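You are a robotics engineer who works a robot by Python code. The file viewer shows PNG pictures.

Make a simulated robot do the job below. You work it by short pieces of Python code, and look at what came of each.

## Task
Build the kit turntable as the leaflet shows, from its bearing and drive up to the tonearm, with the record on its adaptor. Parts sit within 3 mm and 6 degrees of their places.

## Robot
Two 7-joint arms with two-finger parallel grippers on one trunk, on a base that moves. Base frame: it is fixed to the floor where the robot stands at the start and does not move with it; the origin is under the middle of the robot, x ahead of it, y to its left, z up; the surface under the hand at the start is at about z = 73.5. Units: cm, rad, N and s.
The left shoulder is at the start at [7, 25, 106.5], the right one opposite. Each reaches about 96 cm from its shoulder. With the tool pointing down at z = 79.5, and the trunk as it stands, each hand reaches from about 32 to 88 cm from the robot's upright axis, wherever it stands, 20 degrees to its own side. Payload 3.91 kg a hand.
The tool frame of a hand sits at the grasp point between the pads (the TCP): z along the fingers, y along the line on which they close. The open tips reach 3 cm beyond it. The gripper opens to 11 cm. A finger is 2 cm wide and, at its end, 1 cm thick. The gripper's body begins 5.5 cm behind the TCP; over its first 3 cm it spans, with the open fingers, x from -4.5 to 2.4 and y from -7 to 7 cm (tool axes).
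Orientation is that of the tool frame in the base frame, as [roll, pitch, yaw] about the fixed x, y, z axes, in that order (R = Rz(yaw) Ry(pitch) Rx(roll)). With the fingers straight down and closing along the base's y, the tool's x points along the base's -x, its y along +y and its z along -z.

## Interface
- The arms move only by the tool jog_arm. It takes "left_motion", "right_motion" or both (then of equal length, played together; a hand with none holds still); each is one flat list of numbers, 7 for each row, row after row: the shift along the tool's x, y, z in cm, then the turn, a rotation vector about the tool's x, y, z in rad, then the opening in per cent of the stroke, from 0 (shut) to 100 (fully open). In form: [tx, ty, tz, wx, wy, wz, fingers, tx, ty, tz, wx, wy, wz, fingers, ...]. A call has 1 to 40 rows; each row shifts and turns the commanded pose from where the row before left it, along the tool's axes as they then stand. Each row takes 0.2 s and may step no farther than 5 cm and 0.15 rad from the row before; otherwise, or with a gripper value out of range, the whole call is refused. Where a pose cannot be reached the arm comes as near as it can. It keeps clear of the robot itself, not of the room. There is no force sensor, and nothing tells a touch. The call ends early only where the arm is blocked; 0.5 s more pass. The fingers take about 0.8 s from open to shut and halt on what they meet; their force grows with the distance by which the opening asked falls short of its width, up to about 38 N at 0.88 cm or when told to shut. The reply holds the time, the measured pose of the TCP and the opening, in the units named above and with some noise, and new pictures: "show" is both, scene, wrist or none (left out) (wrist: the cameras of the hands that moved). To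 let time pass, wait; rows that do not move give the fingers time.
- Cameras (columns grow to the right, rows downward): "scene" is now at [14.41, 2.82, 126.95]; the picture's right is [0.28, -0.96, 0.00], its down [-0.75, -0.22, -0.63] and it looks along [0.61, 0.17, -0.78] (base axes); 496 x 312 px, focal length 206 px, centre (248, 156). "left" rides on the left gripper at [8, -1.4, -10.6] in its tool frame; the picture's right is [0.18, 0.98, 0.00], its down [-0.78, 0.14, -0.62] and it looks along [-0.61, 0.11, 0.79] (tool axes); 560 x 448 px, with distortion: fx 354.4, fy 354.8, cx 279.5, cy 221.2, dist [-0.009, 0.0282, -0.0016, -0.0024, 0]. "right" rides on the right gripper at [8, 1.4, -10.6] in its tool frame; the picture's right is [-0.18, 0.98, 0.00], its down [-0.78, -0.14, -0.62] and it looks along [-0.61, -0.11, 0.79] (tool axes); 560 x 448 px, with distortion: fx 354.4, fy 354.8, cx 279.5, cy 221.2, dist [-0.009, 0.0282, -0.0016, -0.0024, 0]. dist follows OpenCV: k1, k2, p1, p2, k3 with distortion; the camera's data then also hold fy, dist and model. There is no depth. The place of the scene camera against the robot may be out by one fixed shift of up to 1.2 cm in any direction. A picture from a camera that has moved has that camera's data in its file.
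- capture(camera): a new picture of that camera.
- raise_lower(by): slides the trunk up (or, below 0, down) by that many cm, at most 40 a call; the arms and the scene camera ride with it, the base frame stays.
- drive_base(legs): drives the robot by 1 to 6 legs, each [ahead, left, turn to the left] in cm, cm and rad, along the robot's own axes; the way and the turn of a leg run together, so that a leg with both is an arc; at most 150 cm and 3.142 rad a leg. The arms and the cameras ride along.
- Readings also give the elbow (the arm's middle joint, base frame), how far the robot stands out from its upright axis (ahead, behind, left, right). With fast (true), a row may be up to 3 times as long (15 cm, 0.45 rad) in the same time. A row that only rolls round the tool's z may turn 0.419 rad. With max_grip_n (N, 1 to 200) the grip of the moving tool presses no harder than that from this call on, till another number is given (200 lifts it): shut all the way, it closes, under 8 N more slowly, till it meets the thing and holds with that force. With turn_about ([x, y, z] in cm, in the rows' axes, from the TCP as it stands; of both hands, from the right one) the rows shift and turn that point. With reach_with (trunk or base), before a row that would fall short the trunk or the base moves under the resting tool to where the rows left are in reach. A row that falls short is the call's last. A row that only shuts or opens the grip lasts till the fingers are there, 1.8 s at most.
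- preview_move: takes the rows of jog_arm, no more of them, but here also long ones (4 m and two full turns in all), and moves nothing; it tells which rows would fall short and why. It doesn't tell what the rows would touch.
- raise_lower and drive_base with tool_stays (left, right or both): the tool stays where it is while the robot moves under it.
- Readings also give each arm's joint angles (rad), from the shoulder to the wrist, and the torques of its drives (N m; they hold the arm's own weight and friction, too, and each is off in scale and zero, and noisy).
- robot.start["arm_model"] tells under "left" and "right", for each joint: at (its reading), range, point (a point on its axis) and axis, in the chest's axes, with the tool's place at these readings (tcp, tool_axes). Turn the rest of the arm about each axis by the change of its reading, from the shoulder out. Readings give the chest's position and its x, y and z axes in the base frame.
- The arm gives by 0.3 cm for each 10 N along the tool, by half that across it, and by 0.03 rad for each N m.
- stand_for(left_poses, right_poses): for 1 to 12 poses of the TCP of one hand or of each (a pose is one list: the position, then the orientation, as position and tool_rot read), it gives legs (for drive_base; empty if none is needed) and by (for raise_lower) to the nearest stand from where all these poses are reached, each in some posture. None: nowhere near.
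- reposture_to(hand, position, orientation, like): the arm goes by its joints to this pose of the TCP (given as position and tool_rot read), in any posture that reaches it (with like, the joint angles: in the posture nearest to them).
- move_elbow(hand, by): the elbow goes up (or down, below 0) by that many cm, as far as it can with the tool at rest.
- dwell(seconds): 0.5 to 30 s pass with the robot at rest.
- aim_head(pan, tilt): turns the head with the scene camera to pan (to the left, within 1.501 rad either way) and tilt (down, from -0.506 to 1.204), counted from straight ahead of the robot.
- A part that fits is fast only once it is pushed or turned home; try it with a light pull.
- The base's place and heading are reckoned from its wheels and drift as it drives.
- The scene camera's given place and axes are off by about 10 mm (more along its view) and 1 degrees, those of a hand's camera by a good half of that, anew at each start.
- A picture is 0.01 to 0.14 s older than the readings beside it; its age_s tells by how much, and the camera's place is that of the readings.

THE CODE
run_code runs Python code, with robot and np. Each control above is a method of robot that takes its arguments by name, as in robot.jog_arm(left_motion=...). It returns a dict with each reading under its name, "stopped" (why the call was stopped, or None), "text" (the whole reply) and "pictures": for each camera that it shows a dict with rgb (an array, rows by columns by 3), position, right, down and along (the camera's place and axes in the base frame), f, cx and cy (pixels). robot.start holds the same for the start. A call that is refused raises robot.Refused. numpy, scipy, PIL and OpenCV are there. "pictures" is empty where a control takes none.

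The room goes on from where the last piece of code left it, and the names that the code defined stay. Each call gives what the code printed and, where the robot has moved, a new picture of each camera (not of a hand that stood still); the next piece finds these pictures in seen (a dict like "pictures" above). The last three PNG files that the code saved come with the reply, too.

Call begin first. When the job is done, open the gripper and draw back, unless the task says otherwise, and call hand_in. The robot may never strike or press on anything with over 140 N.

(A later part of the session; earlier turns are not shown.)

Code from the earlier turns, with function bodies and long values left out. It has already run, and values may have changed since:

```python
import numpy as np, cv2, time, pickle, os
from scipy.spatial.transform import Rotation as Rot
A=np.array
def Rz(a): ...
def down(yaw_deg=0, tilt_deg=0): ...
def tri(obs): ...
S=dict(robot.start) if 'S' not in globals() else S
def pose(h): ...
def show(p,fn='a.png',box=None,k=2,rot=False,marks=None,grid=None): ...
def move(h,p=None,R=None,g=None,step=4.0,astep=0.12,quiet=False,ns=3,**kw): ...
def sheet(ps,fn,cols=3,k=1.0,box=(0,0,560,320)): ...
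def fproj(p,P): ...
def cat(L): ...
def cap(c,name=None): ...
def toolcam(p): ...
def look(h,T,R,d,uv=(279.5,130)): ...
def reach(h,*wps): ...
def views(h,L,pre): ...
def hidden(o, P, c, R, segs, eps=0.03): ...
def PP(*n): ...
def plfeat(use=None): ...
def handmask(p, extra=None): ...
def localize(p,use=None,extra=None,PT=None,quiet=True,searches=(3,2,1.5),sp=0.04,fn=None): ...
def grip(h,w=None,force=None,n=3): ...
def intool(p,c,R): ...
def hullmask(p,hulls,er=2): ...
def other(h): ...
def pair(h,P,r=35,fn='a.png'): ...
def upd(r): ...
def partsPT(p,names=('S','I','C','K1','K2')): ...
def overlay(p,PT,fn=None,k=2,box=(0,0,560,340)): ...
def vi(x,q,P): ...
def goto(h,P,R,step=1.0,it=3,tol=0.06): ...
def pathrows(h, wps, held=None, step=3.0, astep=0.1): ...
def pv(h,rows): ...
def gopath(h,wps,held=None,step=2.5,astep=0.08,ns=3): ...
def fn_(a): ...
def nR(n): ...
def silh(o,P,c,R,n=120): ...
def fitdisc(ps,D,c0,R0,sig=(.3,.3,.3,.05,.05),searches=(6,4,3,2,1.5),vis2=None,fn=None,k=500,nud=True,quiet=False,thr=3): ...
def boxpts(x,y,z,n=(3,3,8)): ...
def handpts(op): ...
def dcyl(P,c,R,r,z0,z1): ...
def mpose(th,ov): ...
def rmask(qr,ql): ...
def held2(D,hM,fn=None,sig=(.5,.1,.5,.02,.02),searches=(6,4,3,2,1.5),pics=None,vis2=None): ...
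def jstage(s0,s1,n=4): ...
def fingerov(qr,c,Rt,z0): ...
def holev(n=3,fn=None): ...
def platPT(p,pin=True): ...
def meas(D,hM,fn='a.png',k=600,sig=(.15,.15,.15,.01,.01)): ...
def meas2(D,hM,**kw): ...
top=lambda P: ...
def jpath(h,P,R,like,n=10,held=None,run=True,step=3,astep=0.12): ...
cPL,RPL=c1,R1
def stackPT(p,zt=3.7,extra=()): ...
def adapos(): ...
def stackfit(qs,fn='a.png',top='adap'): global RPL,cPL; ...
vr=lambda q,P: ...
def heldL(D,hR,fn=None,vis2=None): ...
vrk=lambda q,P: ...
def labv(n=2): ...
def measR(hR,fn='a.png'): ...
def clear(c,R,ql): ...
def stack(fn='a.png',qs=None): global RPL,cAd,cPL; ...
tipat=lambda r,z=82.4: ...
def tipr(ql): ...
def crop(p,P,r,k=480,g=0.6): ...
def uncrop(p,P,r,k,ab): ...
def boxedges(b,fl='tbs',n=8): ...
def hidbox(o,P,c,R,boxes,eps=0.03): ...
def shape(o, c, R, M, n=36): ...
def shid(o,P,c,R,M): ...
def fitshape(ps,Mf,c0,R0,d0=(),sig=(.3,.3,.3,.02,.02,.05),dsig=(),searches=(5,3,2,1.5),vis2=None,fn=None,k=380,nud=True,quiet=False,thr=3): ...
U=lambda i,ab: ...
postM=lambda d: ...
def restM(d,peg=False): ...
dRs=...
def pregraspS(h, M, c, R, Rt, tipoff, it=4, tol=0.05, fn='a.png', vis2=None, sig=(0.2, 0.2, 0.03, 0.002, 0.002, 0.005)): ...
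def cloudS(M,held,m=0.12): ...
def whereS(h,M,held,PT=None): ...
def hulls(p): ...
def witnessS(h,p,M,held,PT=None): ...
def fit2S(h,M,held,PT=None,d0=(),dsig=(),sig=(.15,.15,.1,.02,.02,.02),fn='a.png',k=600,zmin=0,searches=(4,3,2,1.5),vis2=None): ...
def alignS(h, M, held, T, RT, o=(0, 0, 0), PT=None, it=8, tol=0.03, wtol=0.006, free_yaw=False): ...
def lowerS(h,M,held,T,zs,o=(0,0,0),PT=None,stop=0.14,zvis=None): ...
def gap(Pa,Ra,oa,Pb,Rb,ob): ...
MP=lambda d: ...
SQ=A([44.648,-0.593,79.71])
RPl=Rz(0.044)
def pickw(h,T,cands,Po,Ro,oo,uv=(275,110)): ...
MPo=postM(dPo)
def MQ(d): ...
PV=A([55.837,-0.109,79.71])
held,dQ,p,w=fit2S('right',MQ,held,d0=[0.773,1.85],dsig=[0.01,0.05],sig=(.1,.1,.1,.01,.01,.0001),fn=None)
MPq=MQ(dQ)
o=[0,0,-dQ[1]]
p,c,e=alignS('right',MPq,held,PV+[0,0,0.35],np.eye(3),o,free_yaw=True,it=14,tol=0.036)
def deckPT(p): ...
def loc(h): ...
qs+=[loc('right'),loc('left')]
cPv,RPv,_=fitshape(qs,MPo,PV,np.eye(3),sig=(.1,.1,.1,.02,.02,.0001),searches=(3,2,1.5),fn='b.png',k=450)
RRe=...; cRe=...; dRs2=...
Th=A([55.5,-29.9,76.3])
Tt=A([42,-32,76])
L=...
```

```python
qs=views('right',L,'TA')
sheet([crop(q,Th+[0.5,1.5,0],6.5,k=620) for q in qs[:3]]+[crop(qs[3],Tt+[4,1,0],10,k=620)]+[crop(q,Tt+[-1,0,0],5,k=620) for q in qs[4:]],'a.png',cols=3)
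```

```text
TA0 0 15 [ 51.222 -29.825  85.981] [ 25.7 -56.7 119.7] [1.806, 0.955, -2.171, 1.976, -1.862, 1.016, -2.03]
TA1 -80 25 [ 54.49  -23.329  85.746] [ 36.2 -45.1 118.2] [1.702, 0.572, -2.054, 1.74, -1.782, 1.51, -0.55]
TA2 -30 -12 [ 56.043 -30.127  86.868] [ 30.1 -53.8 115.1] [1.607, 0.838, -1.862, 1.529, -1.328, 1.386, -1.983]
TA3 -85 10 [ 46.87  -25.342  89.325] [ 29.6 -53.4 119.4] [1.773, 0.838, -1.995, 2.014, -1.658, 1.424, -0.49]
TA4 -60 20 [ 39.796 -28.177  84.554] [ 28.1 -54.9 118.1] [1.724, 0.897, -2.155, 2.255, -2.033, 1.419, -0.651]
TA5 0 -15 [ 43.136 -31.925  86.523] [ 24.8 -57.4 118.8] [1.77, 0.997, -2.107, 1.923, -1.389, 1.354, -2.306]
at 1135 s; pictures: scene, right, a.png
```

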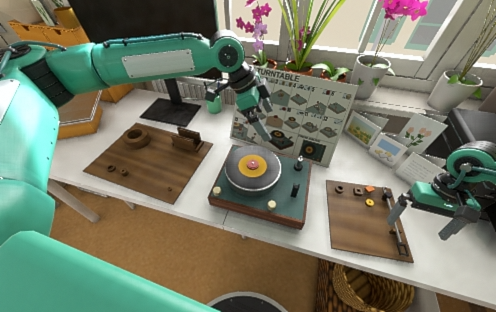

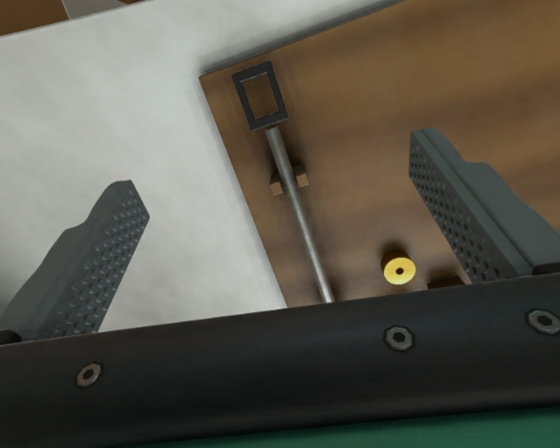

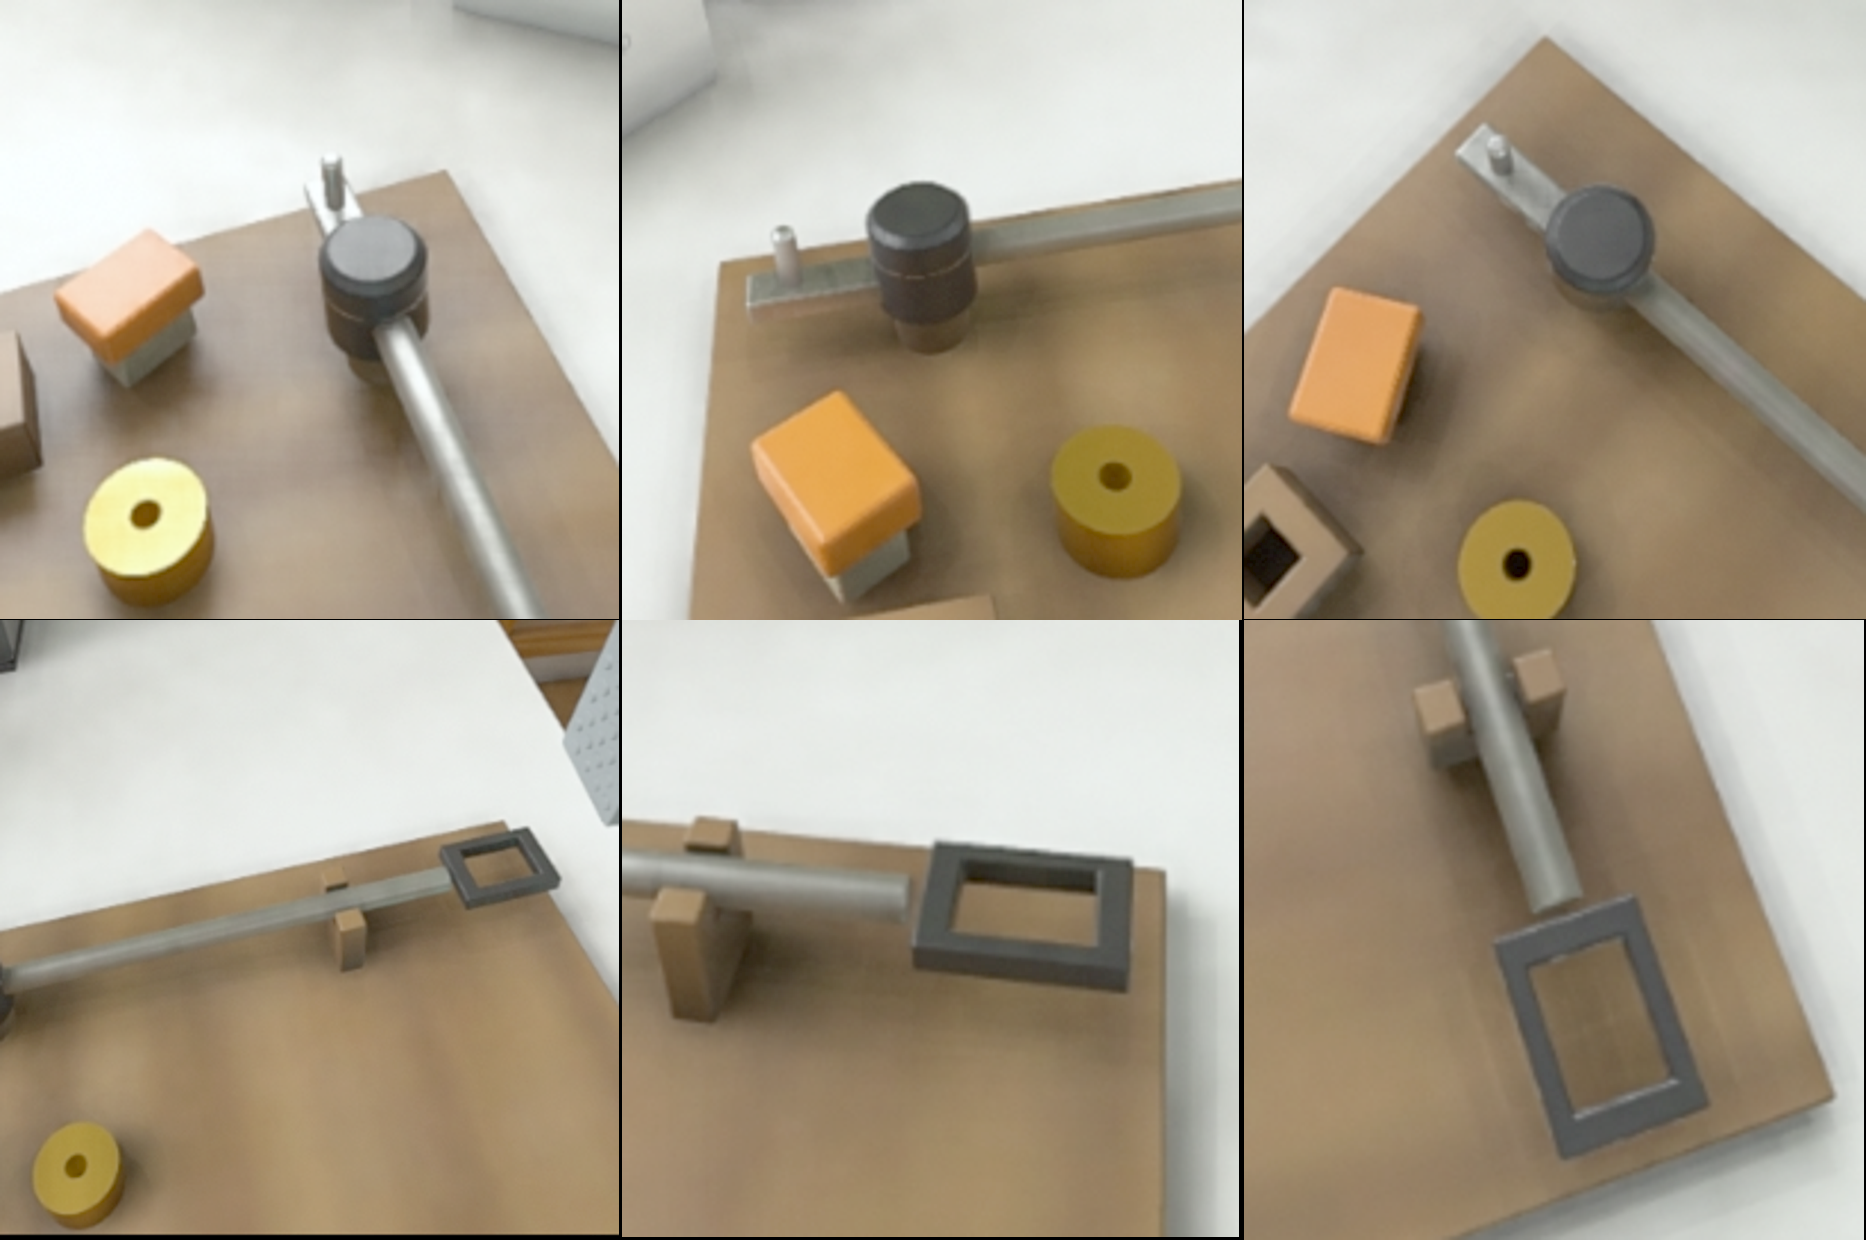

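```python
def armM(d):
    rh,H,rt,zt,r2,xs,ws,zs,xp,zp,xf,a,b,ai,bi,zf,tf=d[:17]
    return {'cyl':[((0,0),[(rh,0,H-.15,'sb'),(r2,0,H,'t')]),((xp,0),[(0.22,zs,zp,'s')])],'tube':[((-1.2,0,zt),(xf+a+.35,0,zt),rt,40)],
     'box':[((0.9,xs,-ws,ws,zs-.5,zs),'t'),((xf-a,xf+a,-b,b,zf-tf,zf),'tbx'),((xf-ai,xf+ai,-bi,bi,zf-tf,zf),'tx'),((xf-a,xf+a,bi,b,zf-tf,zf),''),((xf-a,xf+a,-b,-bi,zf-tf,zf),''),((xf-a,xf-ai,-b,b,zf-tf,zf),''),((xf+ai,xf+a,-b,b,zf-tf,zf),'')]}
dA0=[0.95,1.95,0.39,0.95,0.8,3.55,0.4,1.1,2.8,2.2,-16.9,1.55,1.15,1.05,0.72,1.1,0.5]
cTa,RTa,dA=fitshape(qs,armM,[56.34,-29.85,75.25],Rz(np.radians(8.7)),dA0,(.2,.2,.3,.02,.01,.02),[.1,.3,.05,.3,.1,.3,.1,.3,.2,.1,.3,.2,.2,.2,.2,.3,.15],searches=(6,4,3,2,1.5),fn='a.png',k=395)
ims=[]
for q,P,r in [(q,Th+[1.5,0,0],4) for q in qs[:3]]+[(qs[3],Tt+[-1,0,0],4)]+[(q,Tt+[-2,0,0],3.5) for q in qs[4:]]:
    u,v=fproj(q,P)[0];rp=r*354/np.linalg.norm(P-q['position']);Pm,T=shape(q['position'],cTa,RTa,armM(dA));k=~shid(q['position'],Pm,cTa,RTa,armM(dA));ims.append(overlay(q,(Pm[k],T[k]),k=300/rp,box=tuple(int(z) for z in(u-rp,v-rp,u+rp,v+rp))))
sheet(ims,'a.png',cols=3)
```

```text
fit [ -0.114  -0.037   0.145  -0.01   -0.001  -0.001   1.072   2.257   0.399   0.93    0.848   3.814   0.461   0.766   2.801   2.2   -16.862   1.618   1.171
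   1.076   0.738   0.711  -0.006] sd [0.014 0.013 0.023 0.004 0.001 0.001 0.005 0.017 0.002 0.017 0.005 0.011 0.007 0.017 0.011 0.1   0.016 0.005 0.006 0.006 0.007 0.024 0.01 ] rms 0.58 n [134, 258, 165, 250, 146, 157]
at [ 56.226 -29.887  75.395] rpy [-0.562  0.042  8.634]
at 1135 s; pictures: a.png
```

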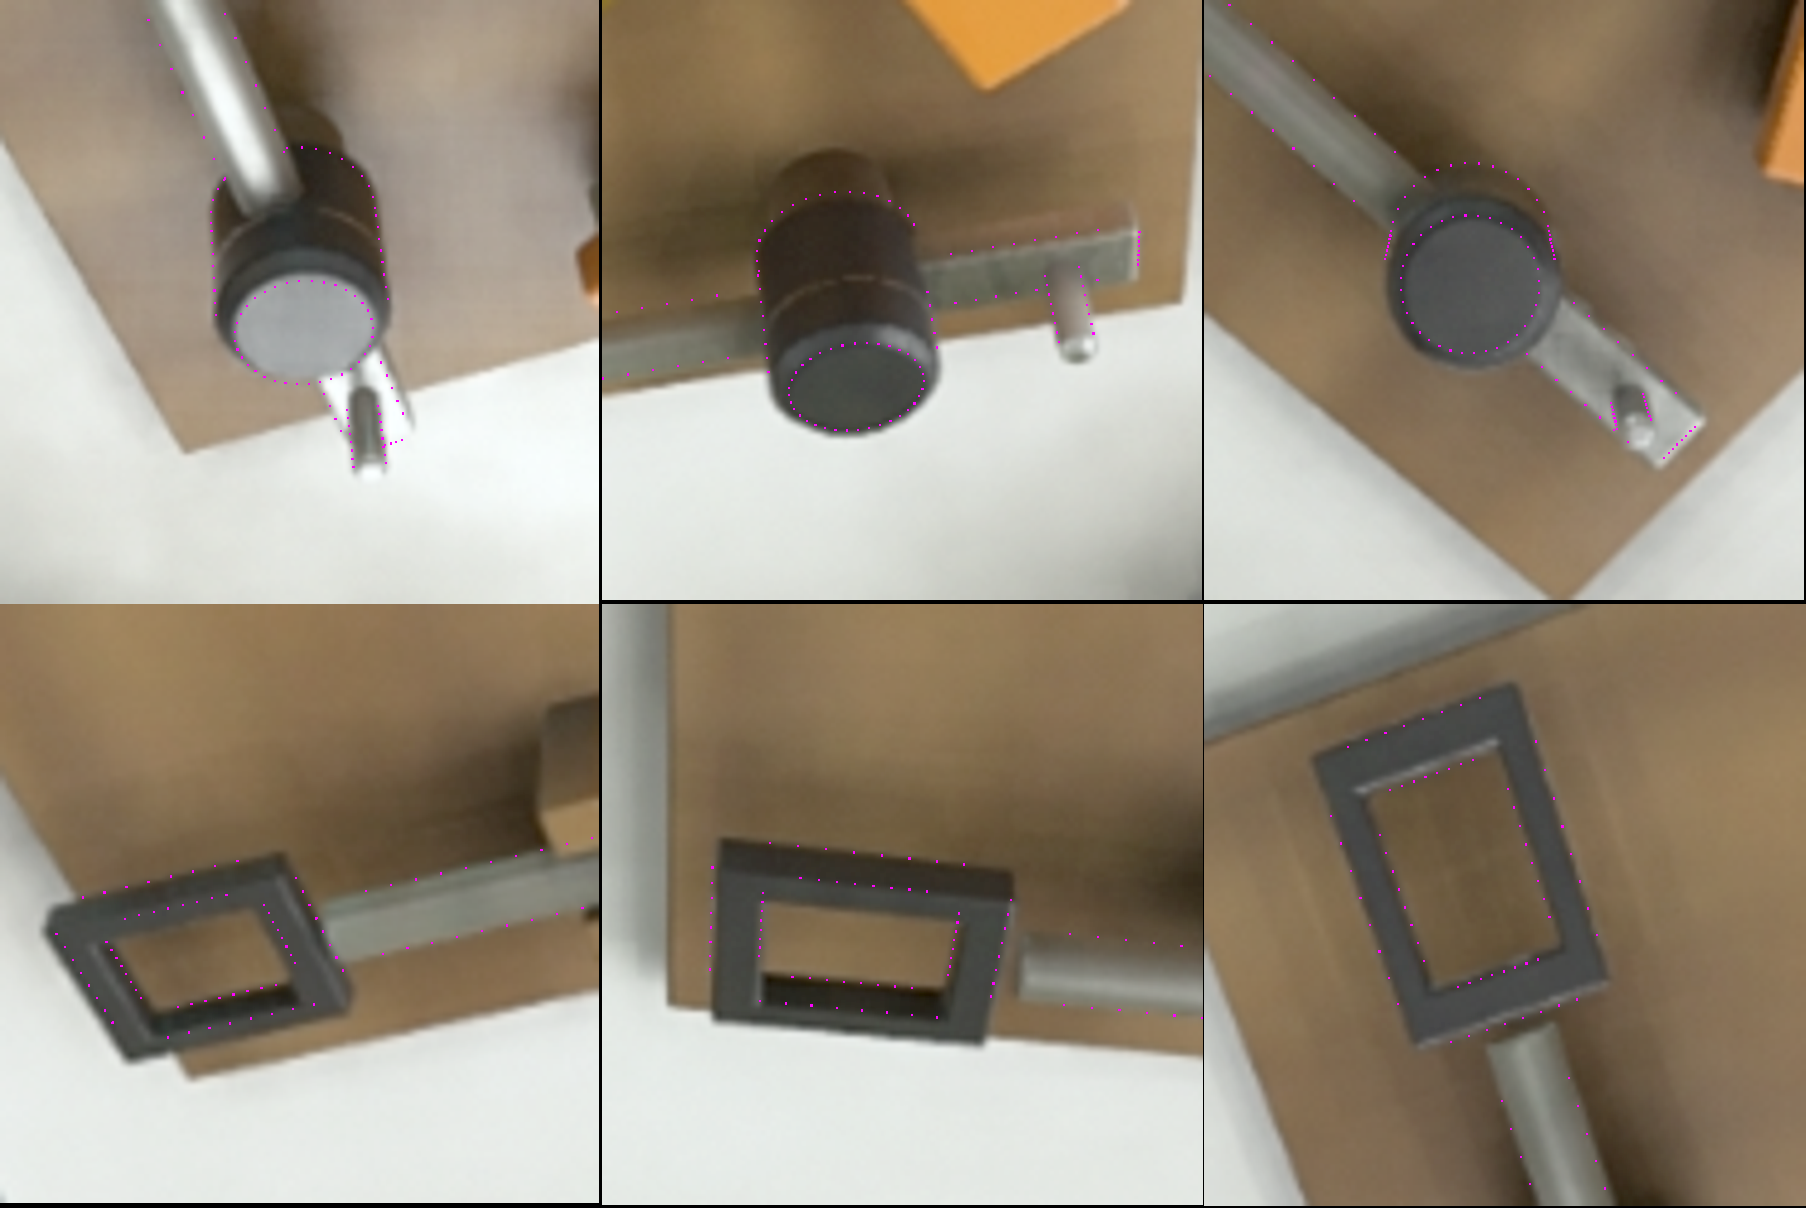

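```python
dA0=dA.copy();dA0[[1,4,15,16]]=[2.17,0.88,1.22,0.52]
cTa,RTa,dA=fitshape(qs,armM,cTa,Rz(np.radians(8.63)),dA0,(.1,.1,.1,.003,.01,.02),[.05,.1,.05,.1,.05,.1,.1,.1,.1,.1,.1,.1,.1,.1,.1,.1,.03],searches=(2.5,2,1.5),fn=None,k=395)
def ovshape(q,c,R,M,P,r,k=600):
    u,v=fproj(q,P)[0];rp=r*354/np.linalg.norm(P-q['position']);Pm,T=shape(q['position'],c,R,M);m=~shid(q['position'],Pm,c,R,M);return overlay(q,(Pm[m],T[m]),k=k/2/rp,box=tuple(int(z) for z in(u-rp,v-rp,u+rp,v+rp)))
sheet([ovshape(q,cTa,RTa,armM(dA),P,r,480) for q,P,r in [(q,Th+[1,0,0],3.3) for q in qs[:3]]+[(qs[3],Tt+[-2,0,0],3)]+[(q,Tt+[-2,0,0],3) for q in qs[4:]]],'a.png',cols=3)
def cartM(d):
    a,b,h,H,ai,bi=d[:6];return {'box':[((-a,a,-b,b,h,H),'tbs'),((-ai,ai,-bi,bi,0,h),'bs')]}
q3=qs[:3]+PP('PR0','PR1','PR2')
U=lambda i,ab:(qs[i],uncrop(qs[i],Th+[0.5,1.5,0],6.5,620,ab))
cn=[tri([U(0,a),U(1,b),U(2,c)]) for a,b,c in(((148,232),(754-622,447),(1335-1244,290)),((200,272),(838-622,394),(1422-1244,308)),((106,335),(917-622,478),(1385-1244,441)),((57,293),(825-622,543),(1291-1244,417)))]
for c_,e in cn: print(c_,e)
```

```text
fit [ -0.002   0.001  -0.007  -0.003   0.002  -0.001   1.075   2.238   0.4     0.921   0.852   3.817   0.463   0.764   2.806   2.2   -16.868   1.587   1.135
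   1.044   0.767   1.16    0.507] sd [0.013 0.012 0.022 0.002 0.001 0.001 0.005 0.016 0.002 0.016 0.005 0.011 0.007 0.017 0.011 0.1   0.015 0.005 0.006 0.006 0.007 0.022 0.012] rms 0.53 n [134, 255, 163, 244, 130, 142]
at [ 56.224 -29.887  75.388] rpy [-0.129  0.12   8.587]
[ 59.075 -25.228  76.266] [0.094 0.054 0.068]
[ 57.675 -26.346  76.224] [0.114 0.064 0.06 ]
[ 56.117 -24.369  76.432] [0.016 0.007 0.018]
[ 57.581 -23.274  76.362] [0.044 0.036 0.063]
at 1135 s; pictures: a.png
```

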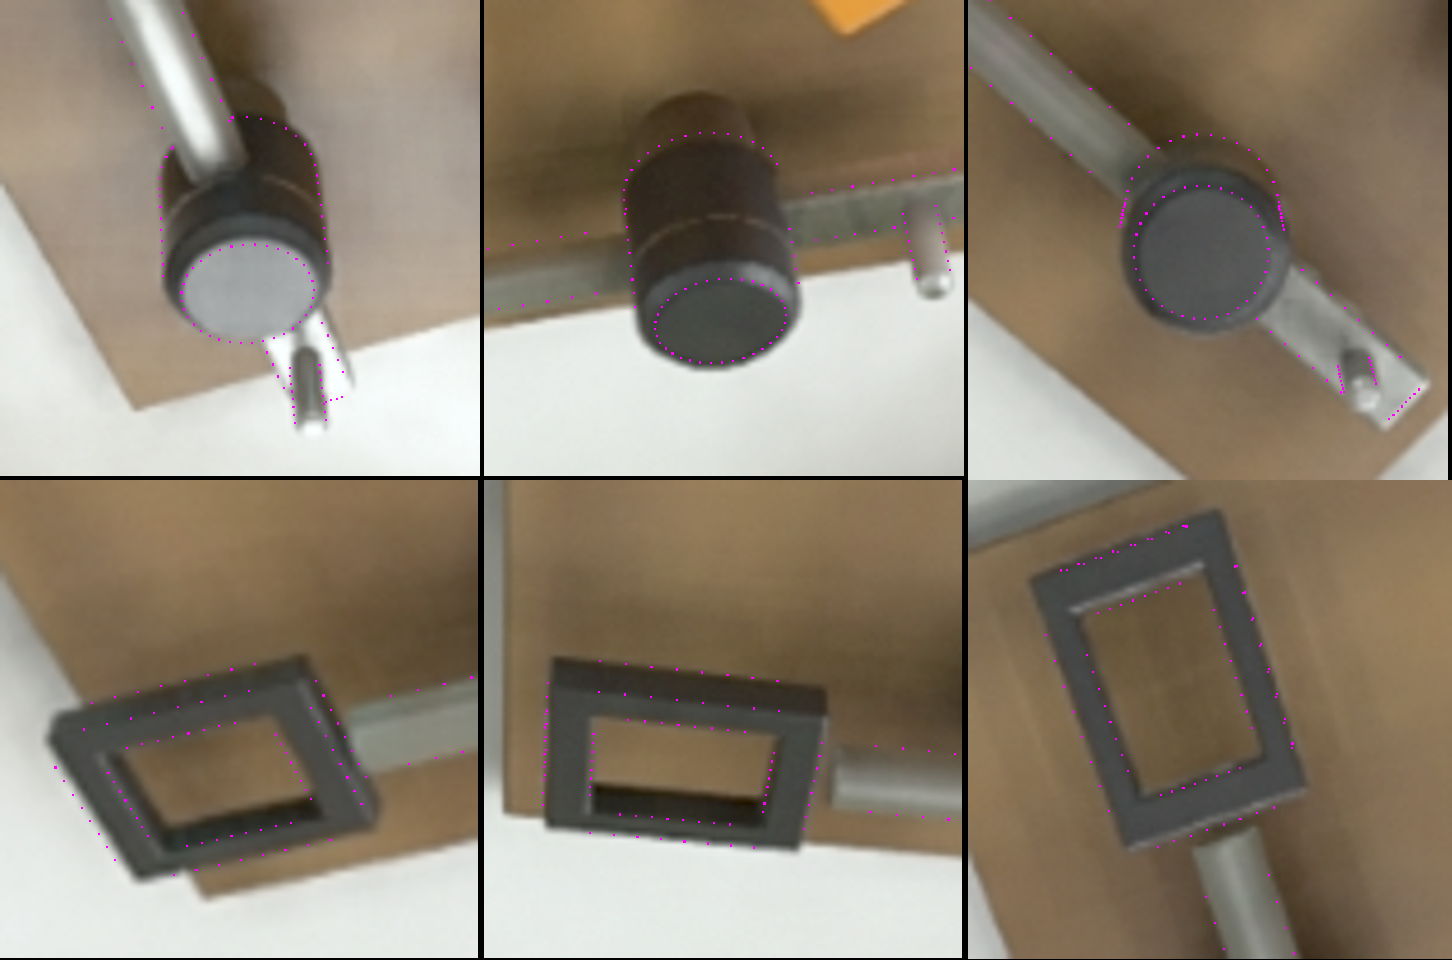

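```python
MA=armM(dA);Rg=down(8.6,0)
gopath('right',[([50,-30,87],Rg),([cTa[0],cTa[1],84],Rg)],step=3);grip('right',3.1)
cc,Rc,p=pregraspS('right',MA,cTa,RTa,Rg,[0,0,2.6],it=2,sig=(.2,.2,.03,.002,.002,.005))
cc,Rc,p=pregraspS('right',MA,cTa,RTa,Rg,[0,0,0.0],it=5,sig=(.2,.2,.03,.002,.002,.005))
```

```text
right err [ 0.101  0.115 -0.02 ] [0.414 0.177 0.438] q [1.696, 0.817, -2.063, 1.649, -1.52, 1.166, -2.482] elbow [ 30.3 -52.8 117.8] open 11.0
open 3.09
part [ 56.246 -29.928  75.412] d [ 0.021  0.118 -3.002] w [0.227 0.178 0.425]
part [ 56.201 -29.894  75.449] d [ 0.147 -0.045 -0.118] w [ 0.219  0.065 -0.148]
part [ 56.201 -29.894  75.449] d [ 0.141 -0.052 -2.718] w [ 0.219  0.065 -0.148]
part [ 56.177 -29.902  75.448] d [-0.018  0.016  0.075] w [-0.287 -0.211 -0.129]
part [ 56.175 -29.929  75.425] d [-0.027 -0.039  0.044] w [ 0.165 -0.041 -0.096]
at 1145 s; pictures: scene, right, a.png
```

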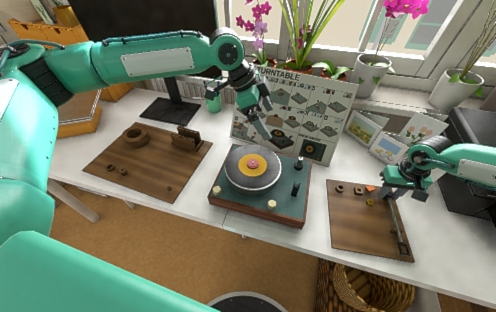

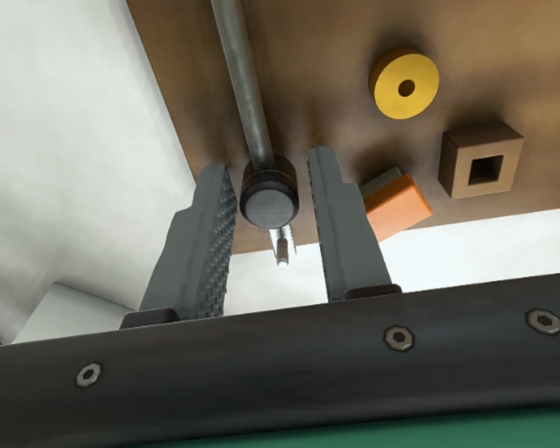

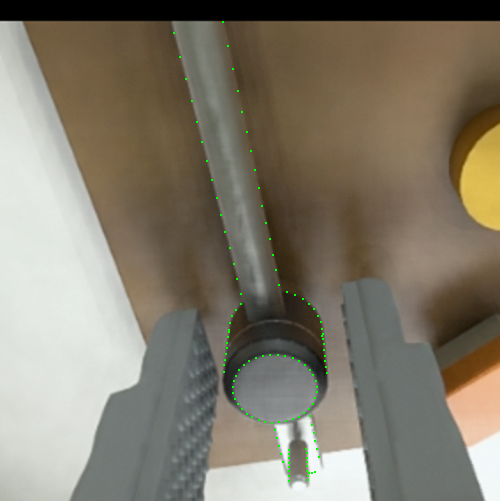

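```python
held=intool(p,cc,Rc);h0=held;print(held[0])
grip('right',2.7);grip('right',None,30,n=6)
def inhand(h,M,held,fn=None,sig=(.1,.1,.1,.02,.04,.03),vis2=None):
    p=cap(h);tc=toolcam(p);tc['mask']=handmask(p);c,R,_=fitshape([tc],M,held[0],held[1],sig=sig,nud=False,quiet=True,fn=fn,k=550,searches=(4,3,2,1.5),vis2=vis2)
    print('t %.1f in hand'%S['t'],c,'turn',np.degrees(Rot.from_matrix(R@h0[1].T).as_rotvec()),'open',p['open']);return c,R
held=inhand('right',MA,held,sig=(.1,.1,.01,.01,.01,.03))
upd(robot.raise_lower(by=0.6));held=inhand('right',MA,held,sig=(.1,.1,.01,.02,.04,.03))
upd(robot.dwell(seconds=1.5));held=inhand('right',MA,held,sig=(.1,.1,.01,.02,.04,.03))
upd(robot.raise_lower(by=1.5));held=inhand('right',MA,held,'a.png',sig=(.1,.1,.01,.02,.04,.03))
ps=cap('scene');show(ps,'b.png',box=(350,170,440,270),k=7)
```

```text
[ 0.032 -0.035  2.956]
open 2.7
open 2.1
t 1147.7 in hand [ 0.092 -0.016  2.957] turn [ 0.086  0.702 -0.08 ] open 2.1
t 1148.6 in hand [ 0.092 -0.016  2.957] turn [ 0.132  0.775 -0.065] open 2.1
t 1150.1 in hand [ 0.093 -0.016  2.956] turn [ 0.118  0.802 -0.059] open 2.1
t 1151.0 in hand [ 0.092 -0.     2.957] turn [-0.244  0.758 -0.183] open 2.1
at 1151 s; pictures: scene, right, left, a.png, b.png
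```

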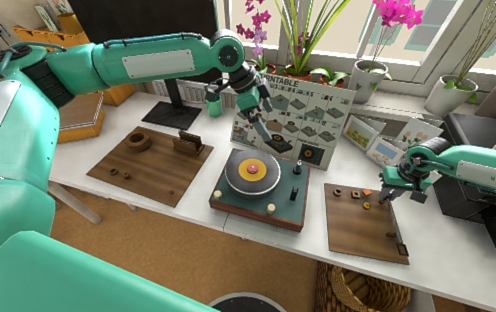

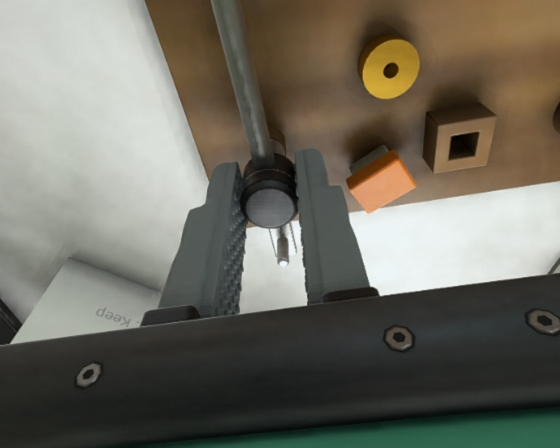

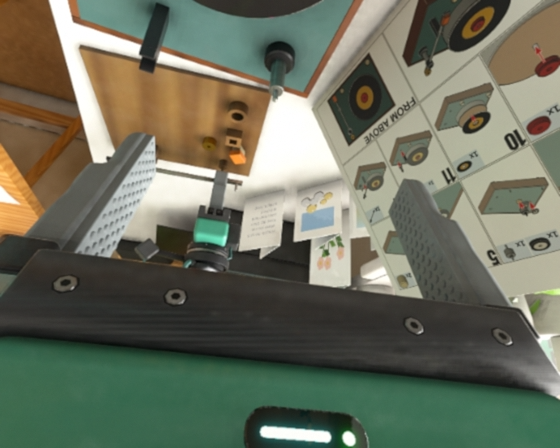

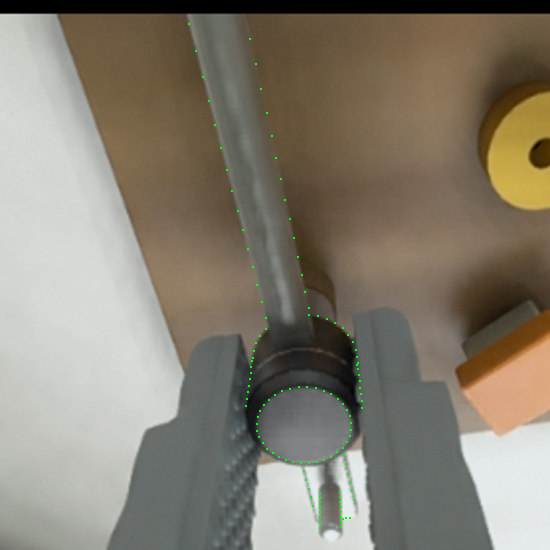

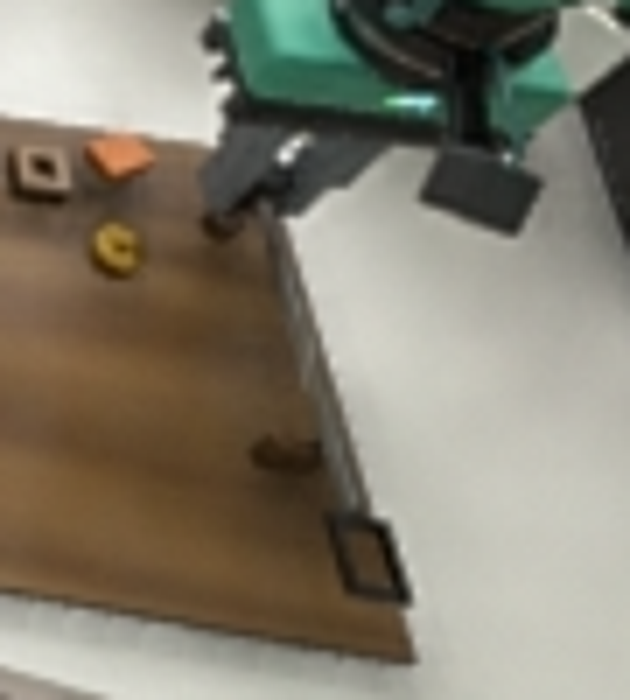

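```python
TAt=A([55.843,-0.114,84.40]);RAt=Rz(np.radians(2.6));Rb=RAt@held[1].T
gopath('right',[([cTa[0],cTa[1],84],pose('right')[1])],held[0],step=1.5,ns=1);held=inhand('right',MA,held,sig=(.1,.1,.01,.02,.04,.03))
upd(robot.raise_lower(by=5.0))
Pf=TAt+[0,0,4.5]-Rb@held[0]
pickw('left',[49.5,-0.4,88.5],[(-78,35,33),(-70,35,34),(-85,38,33)],Pf,Rb,2.2,uv=(275,95))
Rw=down(-76,36);Pw=look('left',[49.5,-0.4,88.5],Rw,33,uv=(275,95));g=gap(Pw,Rw,11,Pf,Rb,2.2);print(g)
assert g>3.5 and reach('left',(Pw,Rw))
gopath('left',[(Pw,Rw)],step=3,astep=0.1)
gopath('right',[(TAt+[0,-15,4.5],Rb)],held[0],step=1.5,ns=1);held=inhand('right',MA,held,sig=(.1,.1,.01,.02,.04,.03))
gopath('right',[(TAt+[0,0,4.5],Rb)],held[0],step=1.5)
held,_,p,w=fit2S('right',MA,held,sig=(.1,.1,.1,.02,.03,.03),k=900)
```

```text
right err [ 0.038  0.017 -0.133] [0.05  0.124 0.   ] q [1.705, 0.822, -2.053, 1.653, -1.513, 1.176, -2.494] elbow [ 30.4 -53.1 120. ] open 2.1
t 1152.5 in hand [ 0.079 -0.015  2.959] turn [ 0.108  0.484 -0.036] open 2.1
(-78, 35, 33) [ 46.8  12.7 103.8] gap 4.5 low 100.8 [ 1.51  0.94 -1.57  2.08  1.67 -0.95 -0.28] 0.00
(-70, 35, 34) [ 44.6  12.9 104.4] gap 6.0 low 101.4 [ 1.52  0.98 -1.58  2.19  1.53 -0.94 -0.02] 0.00
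(-85, 38, 33) [ 48.3  13.7 103.1] gap 4.7 low 100.1 [ 1.46  0.95 -1.54  1.98  1.82 -0.95 -0.56] 0.00
4.899873513124047
left err [-0.072  0.197 -0.2  ] [-0.188 -0.267 -0.002] q [1.489, 0.956, -1.564, 2.115, 1.623, -0.929, -0.211] elbow [ 26.2  56.8 120.6] open 10.99
right err [-0.281 -0.393  0.21 ] [-0.008  0.022 -0.133] q [1.688, 0.529, -2.039, 1.634, -1.508, 1.152, -2.114] elbow [ 37.3 -43.6 125.5] open 2.1
t 1158.2 in hand [ 0.078 -0.014  2.961] turn [ 0.257  0.496 -0.051] open 2.1
right err [-0.081  0.45  -0.098] [-0.118 -0.097  0.496] q [1.637, 0.23, -1.962, 1.473, -1.484, 1.203, -1.962] elbow [ 41.5 -32.1 124.4] open 2.1
held [ 0.078 -0.014  2.961] -> [-0.001 -0.035  3.02 ] turn [ 0.114 -0.226 -0.099] world [56.072 -0.591 88.932] [-0.618 -0.461  2.112] []
at 1162 s; pictures: scene, right, left, a.png
```

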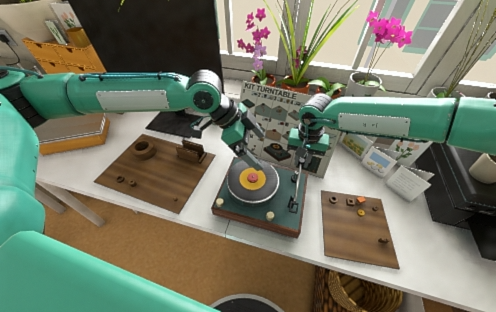

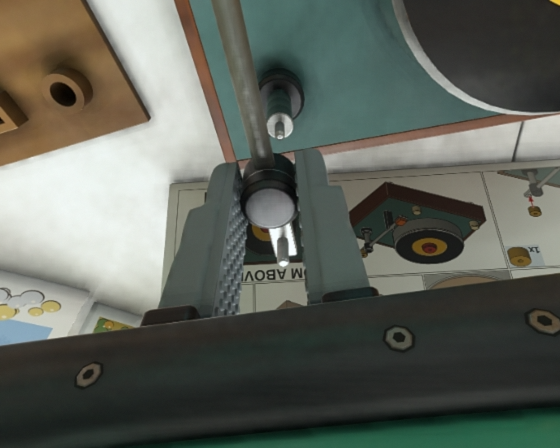

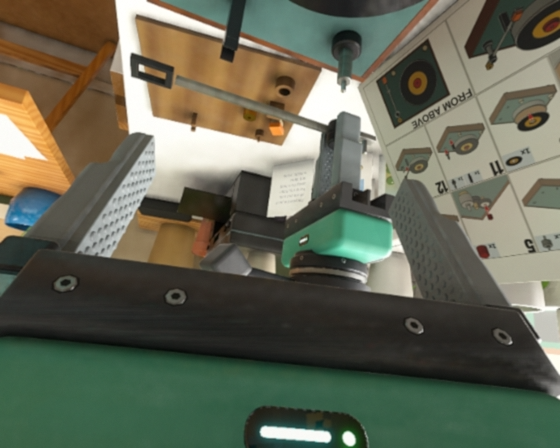

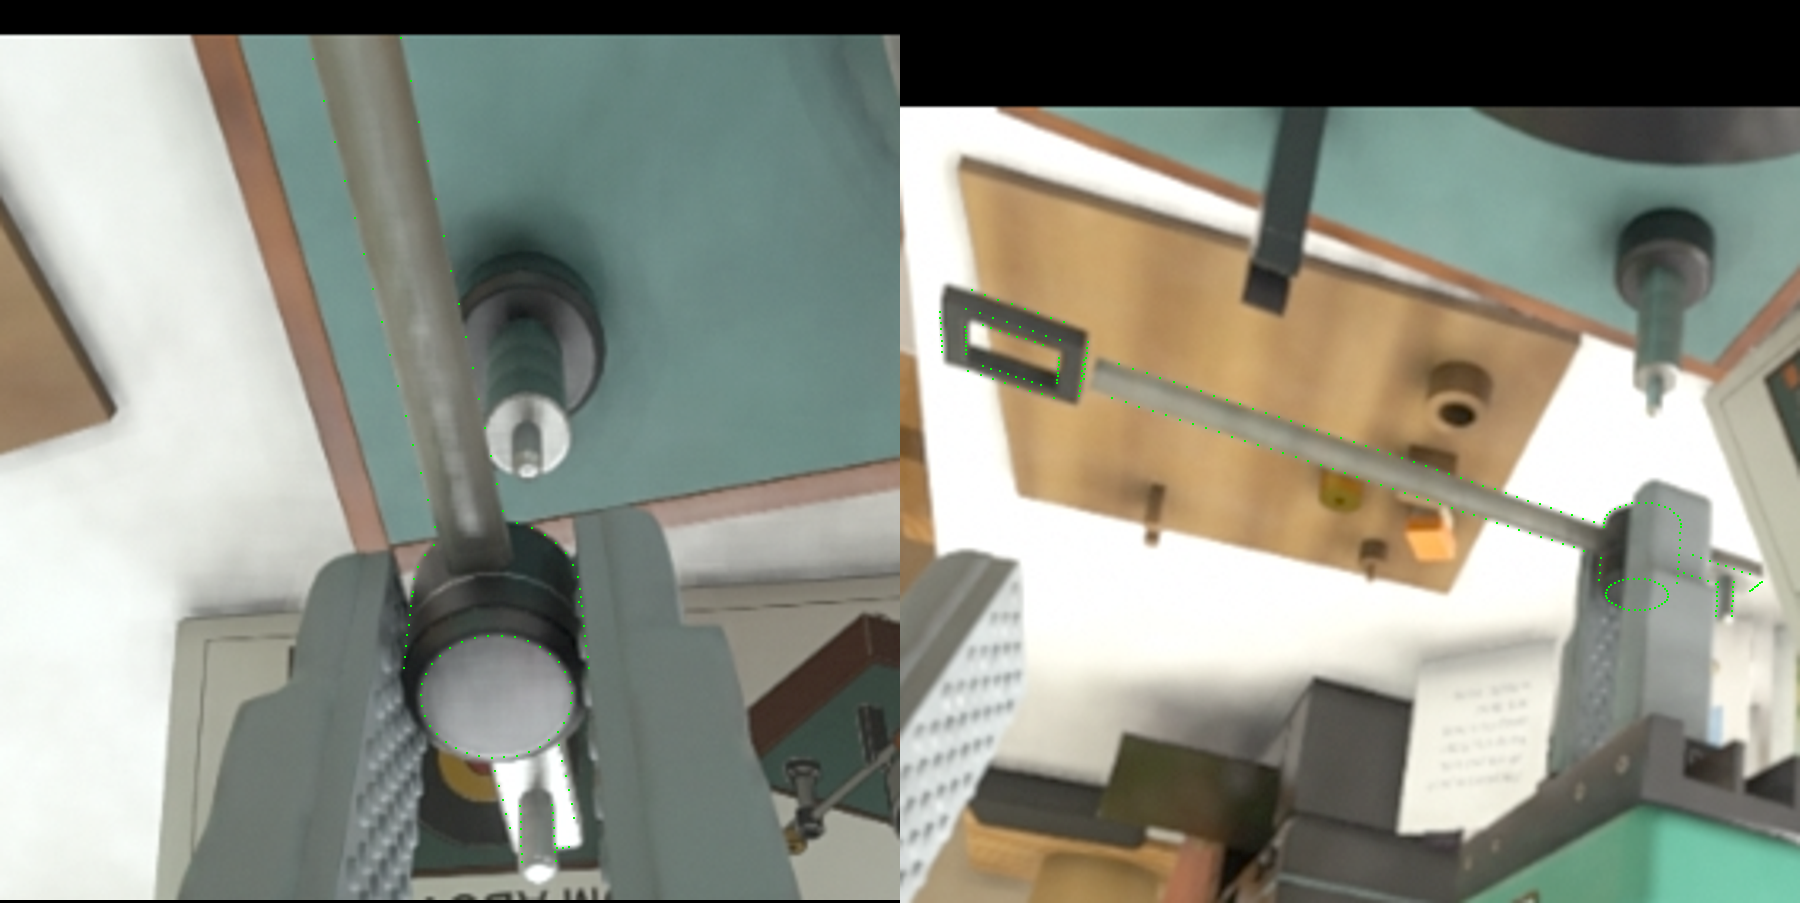

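```python
MPo2={'cyl':[((0,0),[(1.468,0,1.05,'bs'),(1.292,0,1.315,'t'),(0.682,1.315,4.694,'ts'),(0.23,4.694,5.7,'s')])]};cPv2=A([55.864,-0.118,79.71]);MRs=restM(dRs2)
def PTarm(p):
    L=[deckPT(p)];o=p['position']
    for c,R,M in((cPv2,RPv,MPo2),(cRe,RRe,MRs)):
        P,T=shape(o,c,R,M);v=~shid(o,P,c,R,M)&~hidden(o,P,cPL,RPL,[(9.15,0,3.95)]);L.append((P[v],T[v]))
    return cat(L)
pin=cPv2+RPv@[0,0,5.6];slot=cRe+RRe@[0,0,5.6];yawA=np.arctan2(*(pin-slot)[[1,0]]);print(pin,slot,np.degrees(yawA));RAt=Rz(yawA)
p,c,e=alignS('right',MA,held,[pin[0],pin[1],88.9],RAt,PT=PTarm,it=2)
held,_,p,w=fit2S('right',MA,held,PT=PTarm,sig=(.1,.1,.1,.02,.03,.03),fn=None)
upd(robot.raise_lower(by=-2.2));held,_,p,w=fit2S('right',MA,held,PT=PTarm,sig=(.1,.1,.1,.02,.03,.03),fn=None)
upd(robot.raise_lower(by=-0.7))
p,c,e=alignS('right',MA,held,[pin[0],pin[1],85.95],RAt,PT=PTarm,it=12,tol=0.035,wtol=0.007)
h2,_,p,w=fit2S('right',MA,held,PT=PTarm,sig=(.1,.1,.1,.02,.03,.03),k=900)
```

```text
[55.842 -0.114 85.31 ] [44.676 -0.621 85.316] 2.599532911126702
  d [-0.189  0.483 -0.015] w [0.591 0.511 0.564]
  d [ 0.002 -0.018 -0.021] w [ 0.374 -0.187 -0.015]
held [-0.001 -0.035  3.02 ] -> [ 0.014 -0.034  3.009] turn [-0.076 -0.061 -0.027] world [55.826 -0.097 88.93 ] [-0.291  0.143  2.641] []
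held [ 0.014 -0.034  3.009] -> [-0.001 -0.043  3.038] turn [ 0.048 -0.024 -0.004] world [55.78  -0.094 86.755] [-0.35   0.098  2.684] []
  d [ 0.    -0.055 -0.002] w [ 0.337 -0.11  -0.06 ]
  d [-0.021 -0.023 -0.028] w [ 0.318 -0.142 -0.102]
held [-0.001 -0.043  3.038] -> [ 0.01  -0.041  3.026] turn [0.061 0.007 0.035] world [55.855 -0.092 85.984] [-0.374  0.163  2.663] []
at 1165 s; pictures: scene, right, left, a.png
```

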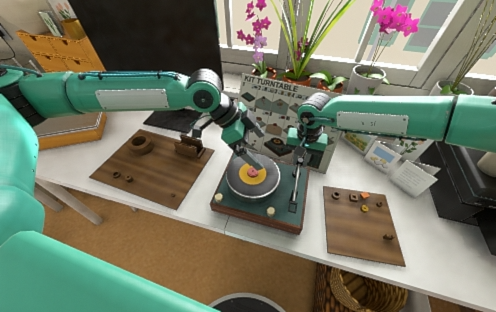

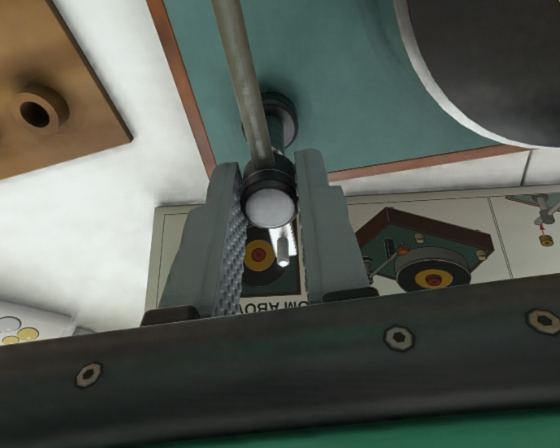

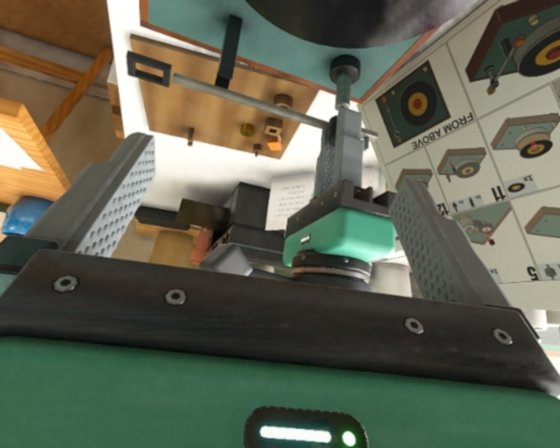

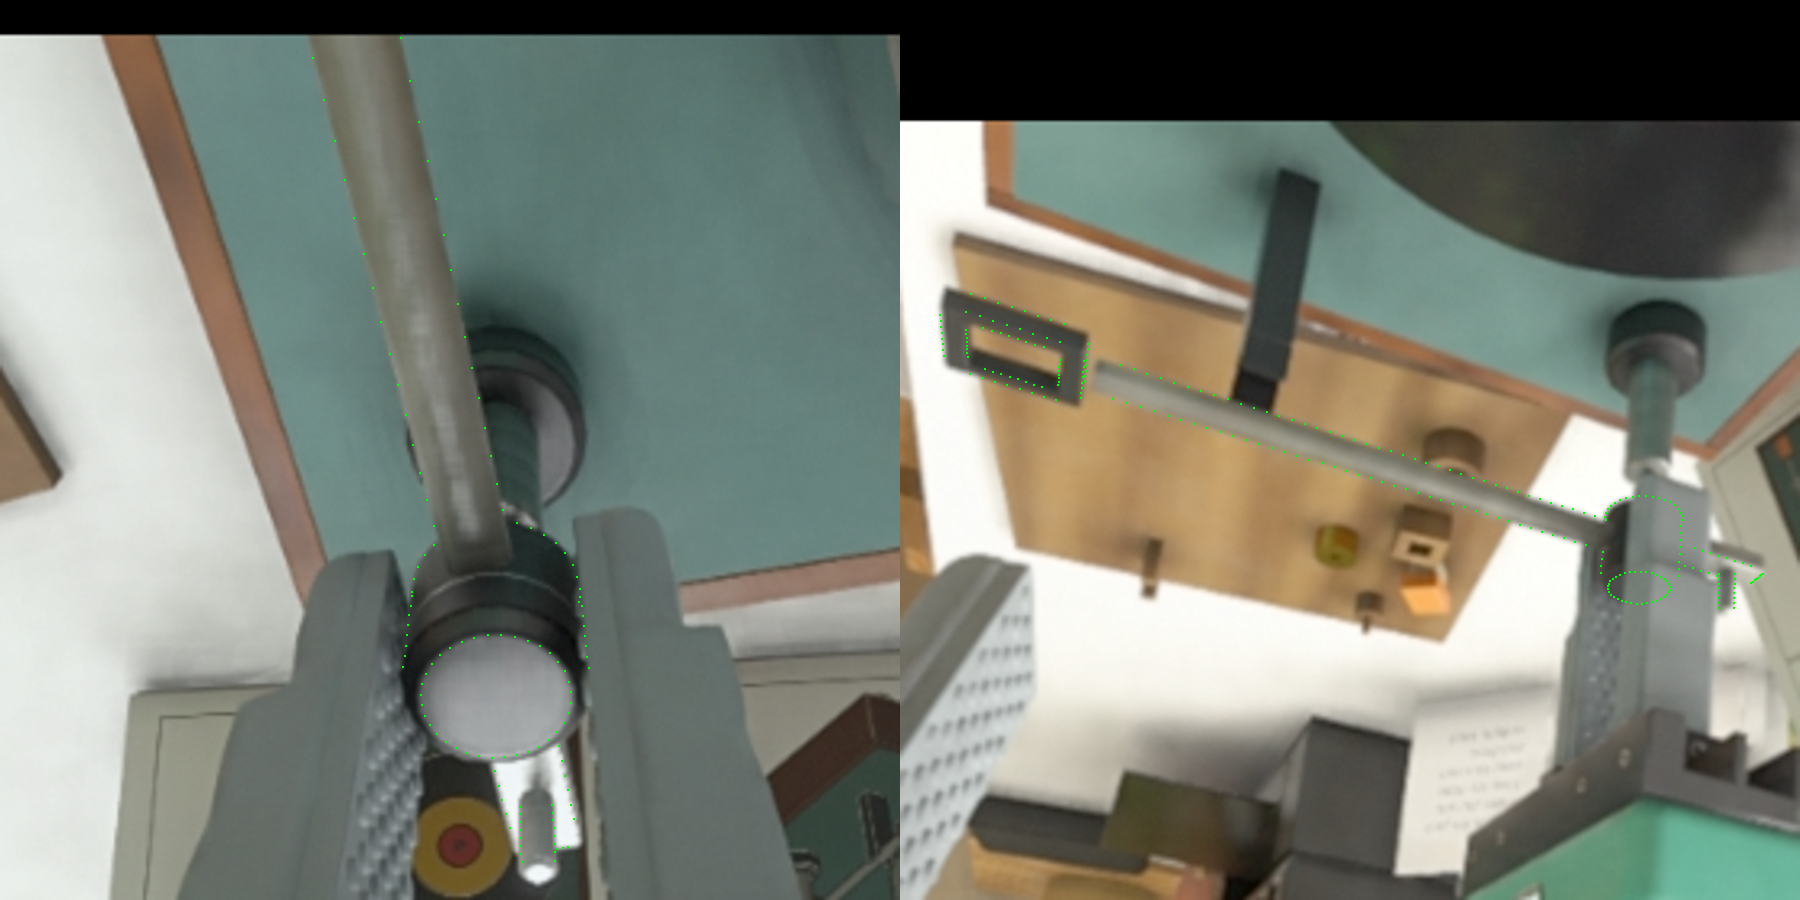

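```python
held=h2
p,c,ok=lowerS('right',MA,held,[pin[0],pin[1],0],[85.65,85.45,85.3,85.15,84.95,84.7,84.5,84.3,84.18],PT=PTarm)
h2,_,p,w=fit2S('right',MA,held,PT=PTarm,sig=(.1,.1,.1,.02,.03,.03),k=900)
```

```text
z 85.65 lag -0.05 off [-0.041  0.014] slip 0.00 open 2.1 dtq [-0.13 -0.88 -0.39 -0.34 -0.09 -0.03  0.04]
  z 85.45 lag 0.01 off [ 0.01  -0.028] slip 0.00 open 2.1 dtq [-0.7  -1.05 -0.42  0.02 -0.07 -0.05  0.01]
  z 85.30 lag -0.05 off [0.044 0.011] slip 0.00 open 2.1 dtq [-0.11  0.2  -0.05 -0.02 -0.06 -0.03 -0.02]
  z 85.15 lag -0.03 off [0.025 0.   ] slip 0.01 open 2.1 dtq [-0.76  0.21  0.02 -0.22  0.15  0.08 -0.08]
  z 84.95 lag -0.02 off [-0.004  0.025] slip 0.01 open 2.1 dtq [ 0.31  0.27 -0.32  0.11 -0.03  0.02  0.03]
  z 84.70 lag 0.01 off [0.049 0.002] slip 0.01 open 2.1 dtq [-0.71 -1.43 -0.11 -0.08  0.2   0.05 -0.09]
  z 84.50 lag -0.06 off [-0.034  0.009] slip 0.12 open 2.1 dtq [-0.76  0.66 -0.07 -0.45 -0.03 -0.1  -0.09]
  z 84.30 lag 0.02 off [0.037 0.044] slip 0.12 open 2.1 dtq [-2.07 -0.92 -0.72 -0.3  -0.02 -0.08 -0.02]
  z 84.18 lag 0.13 off [0.037 0.035] slip 0.12 open 2.1 dtq [-2.96 -0.05 -1.25 -0.31 -0.2  -0.08 -0.05]
held [ 0.01  -0.041  3.026] -> [-0.04  -0.036  2.94 ] turn [0.039 0.188 0.148] world [55.93  -0.071 84.4  ] [-0.47   0.315  2.494] []
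at 1172 s; pictures: scene, right, left, a.png
```

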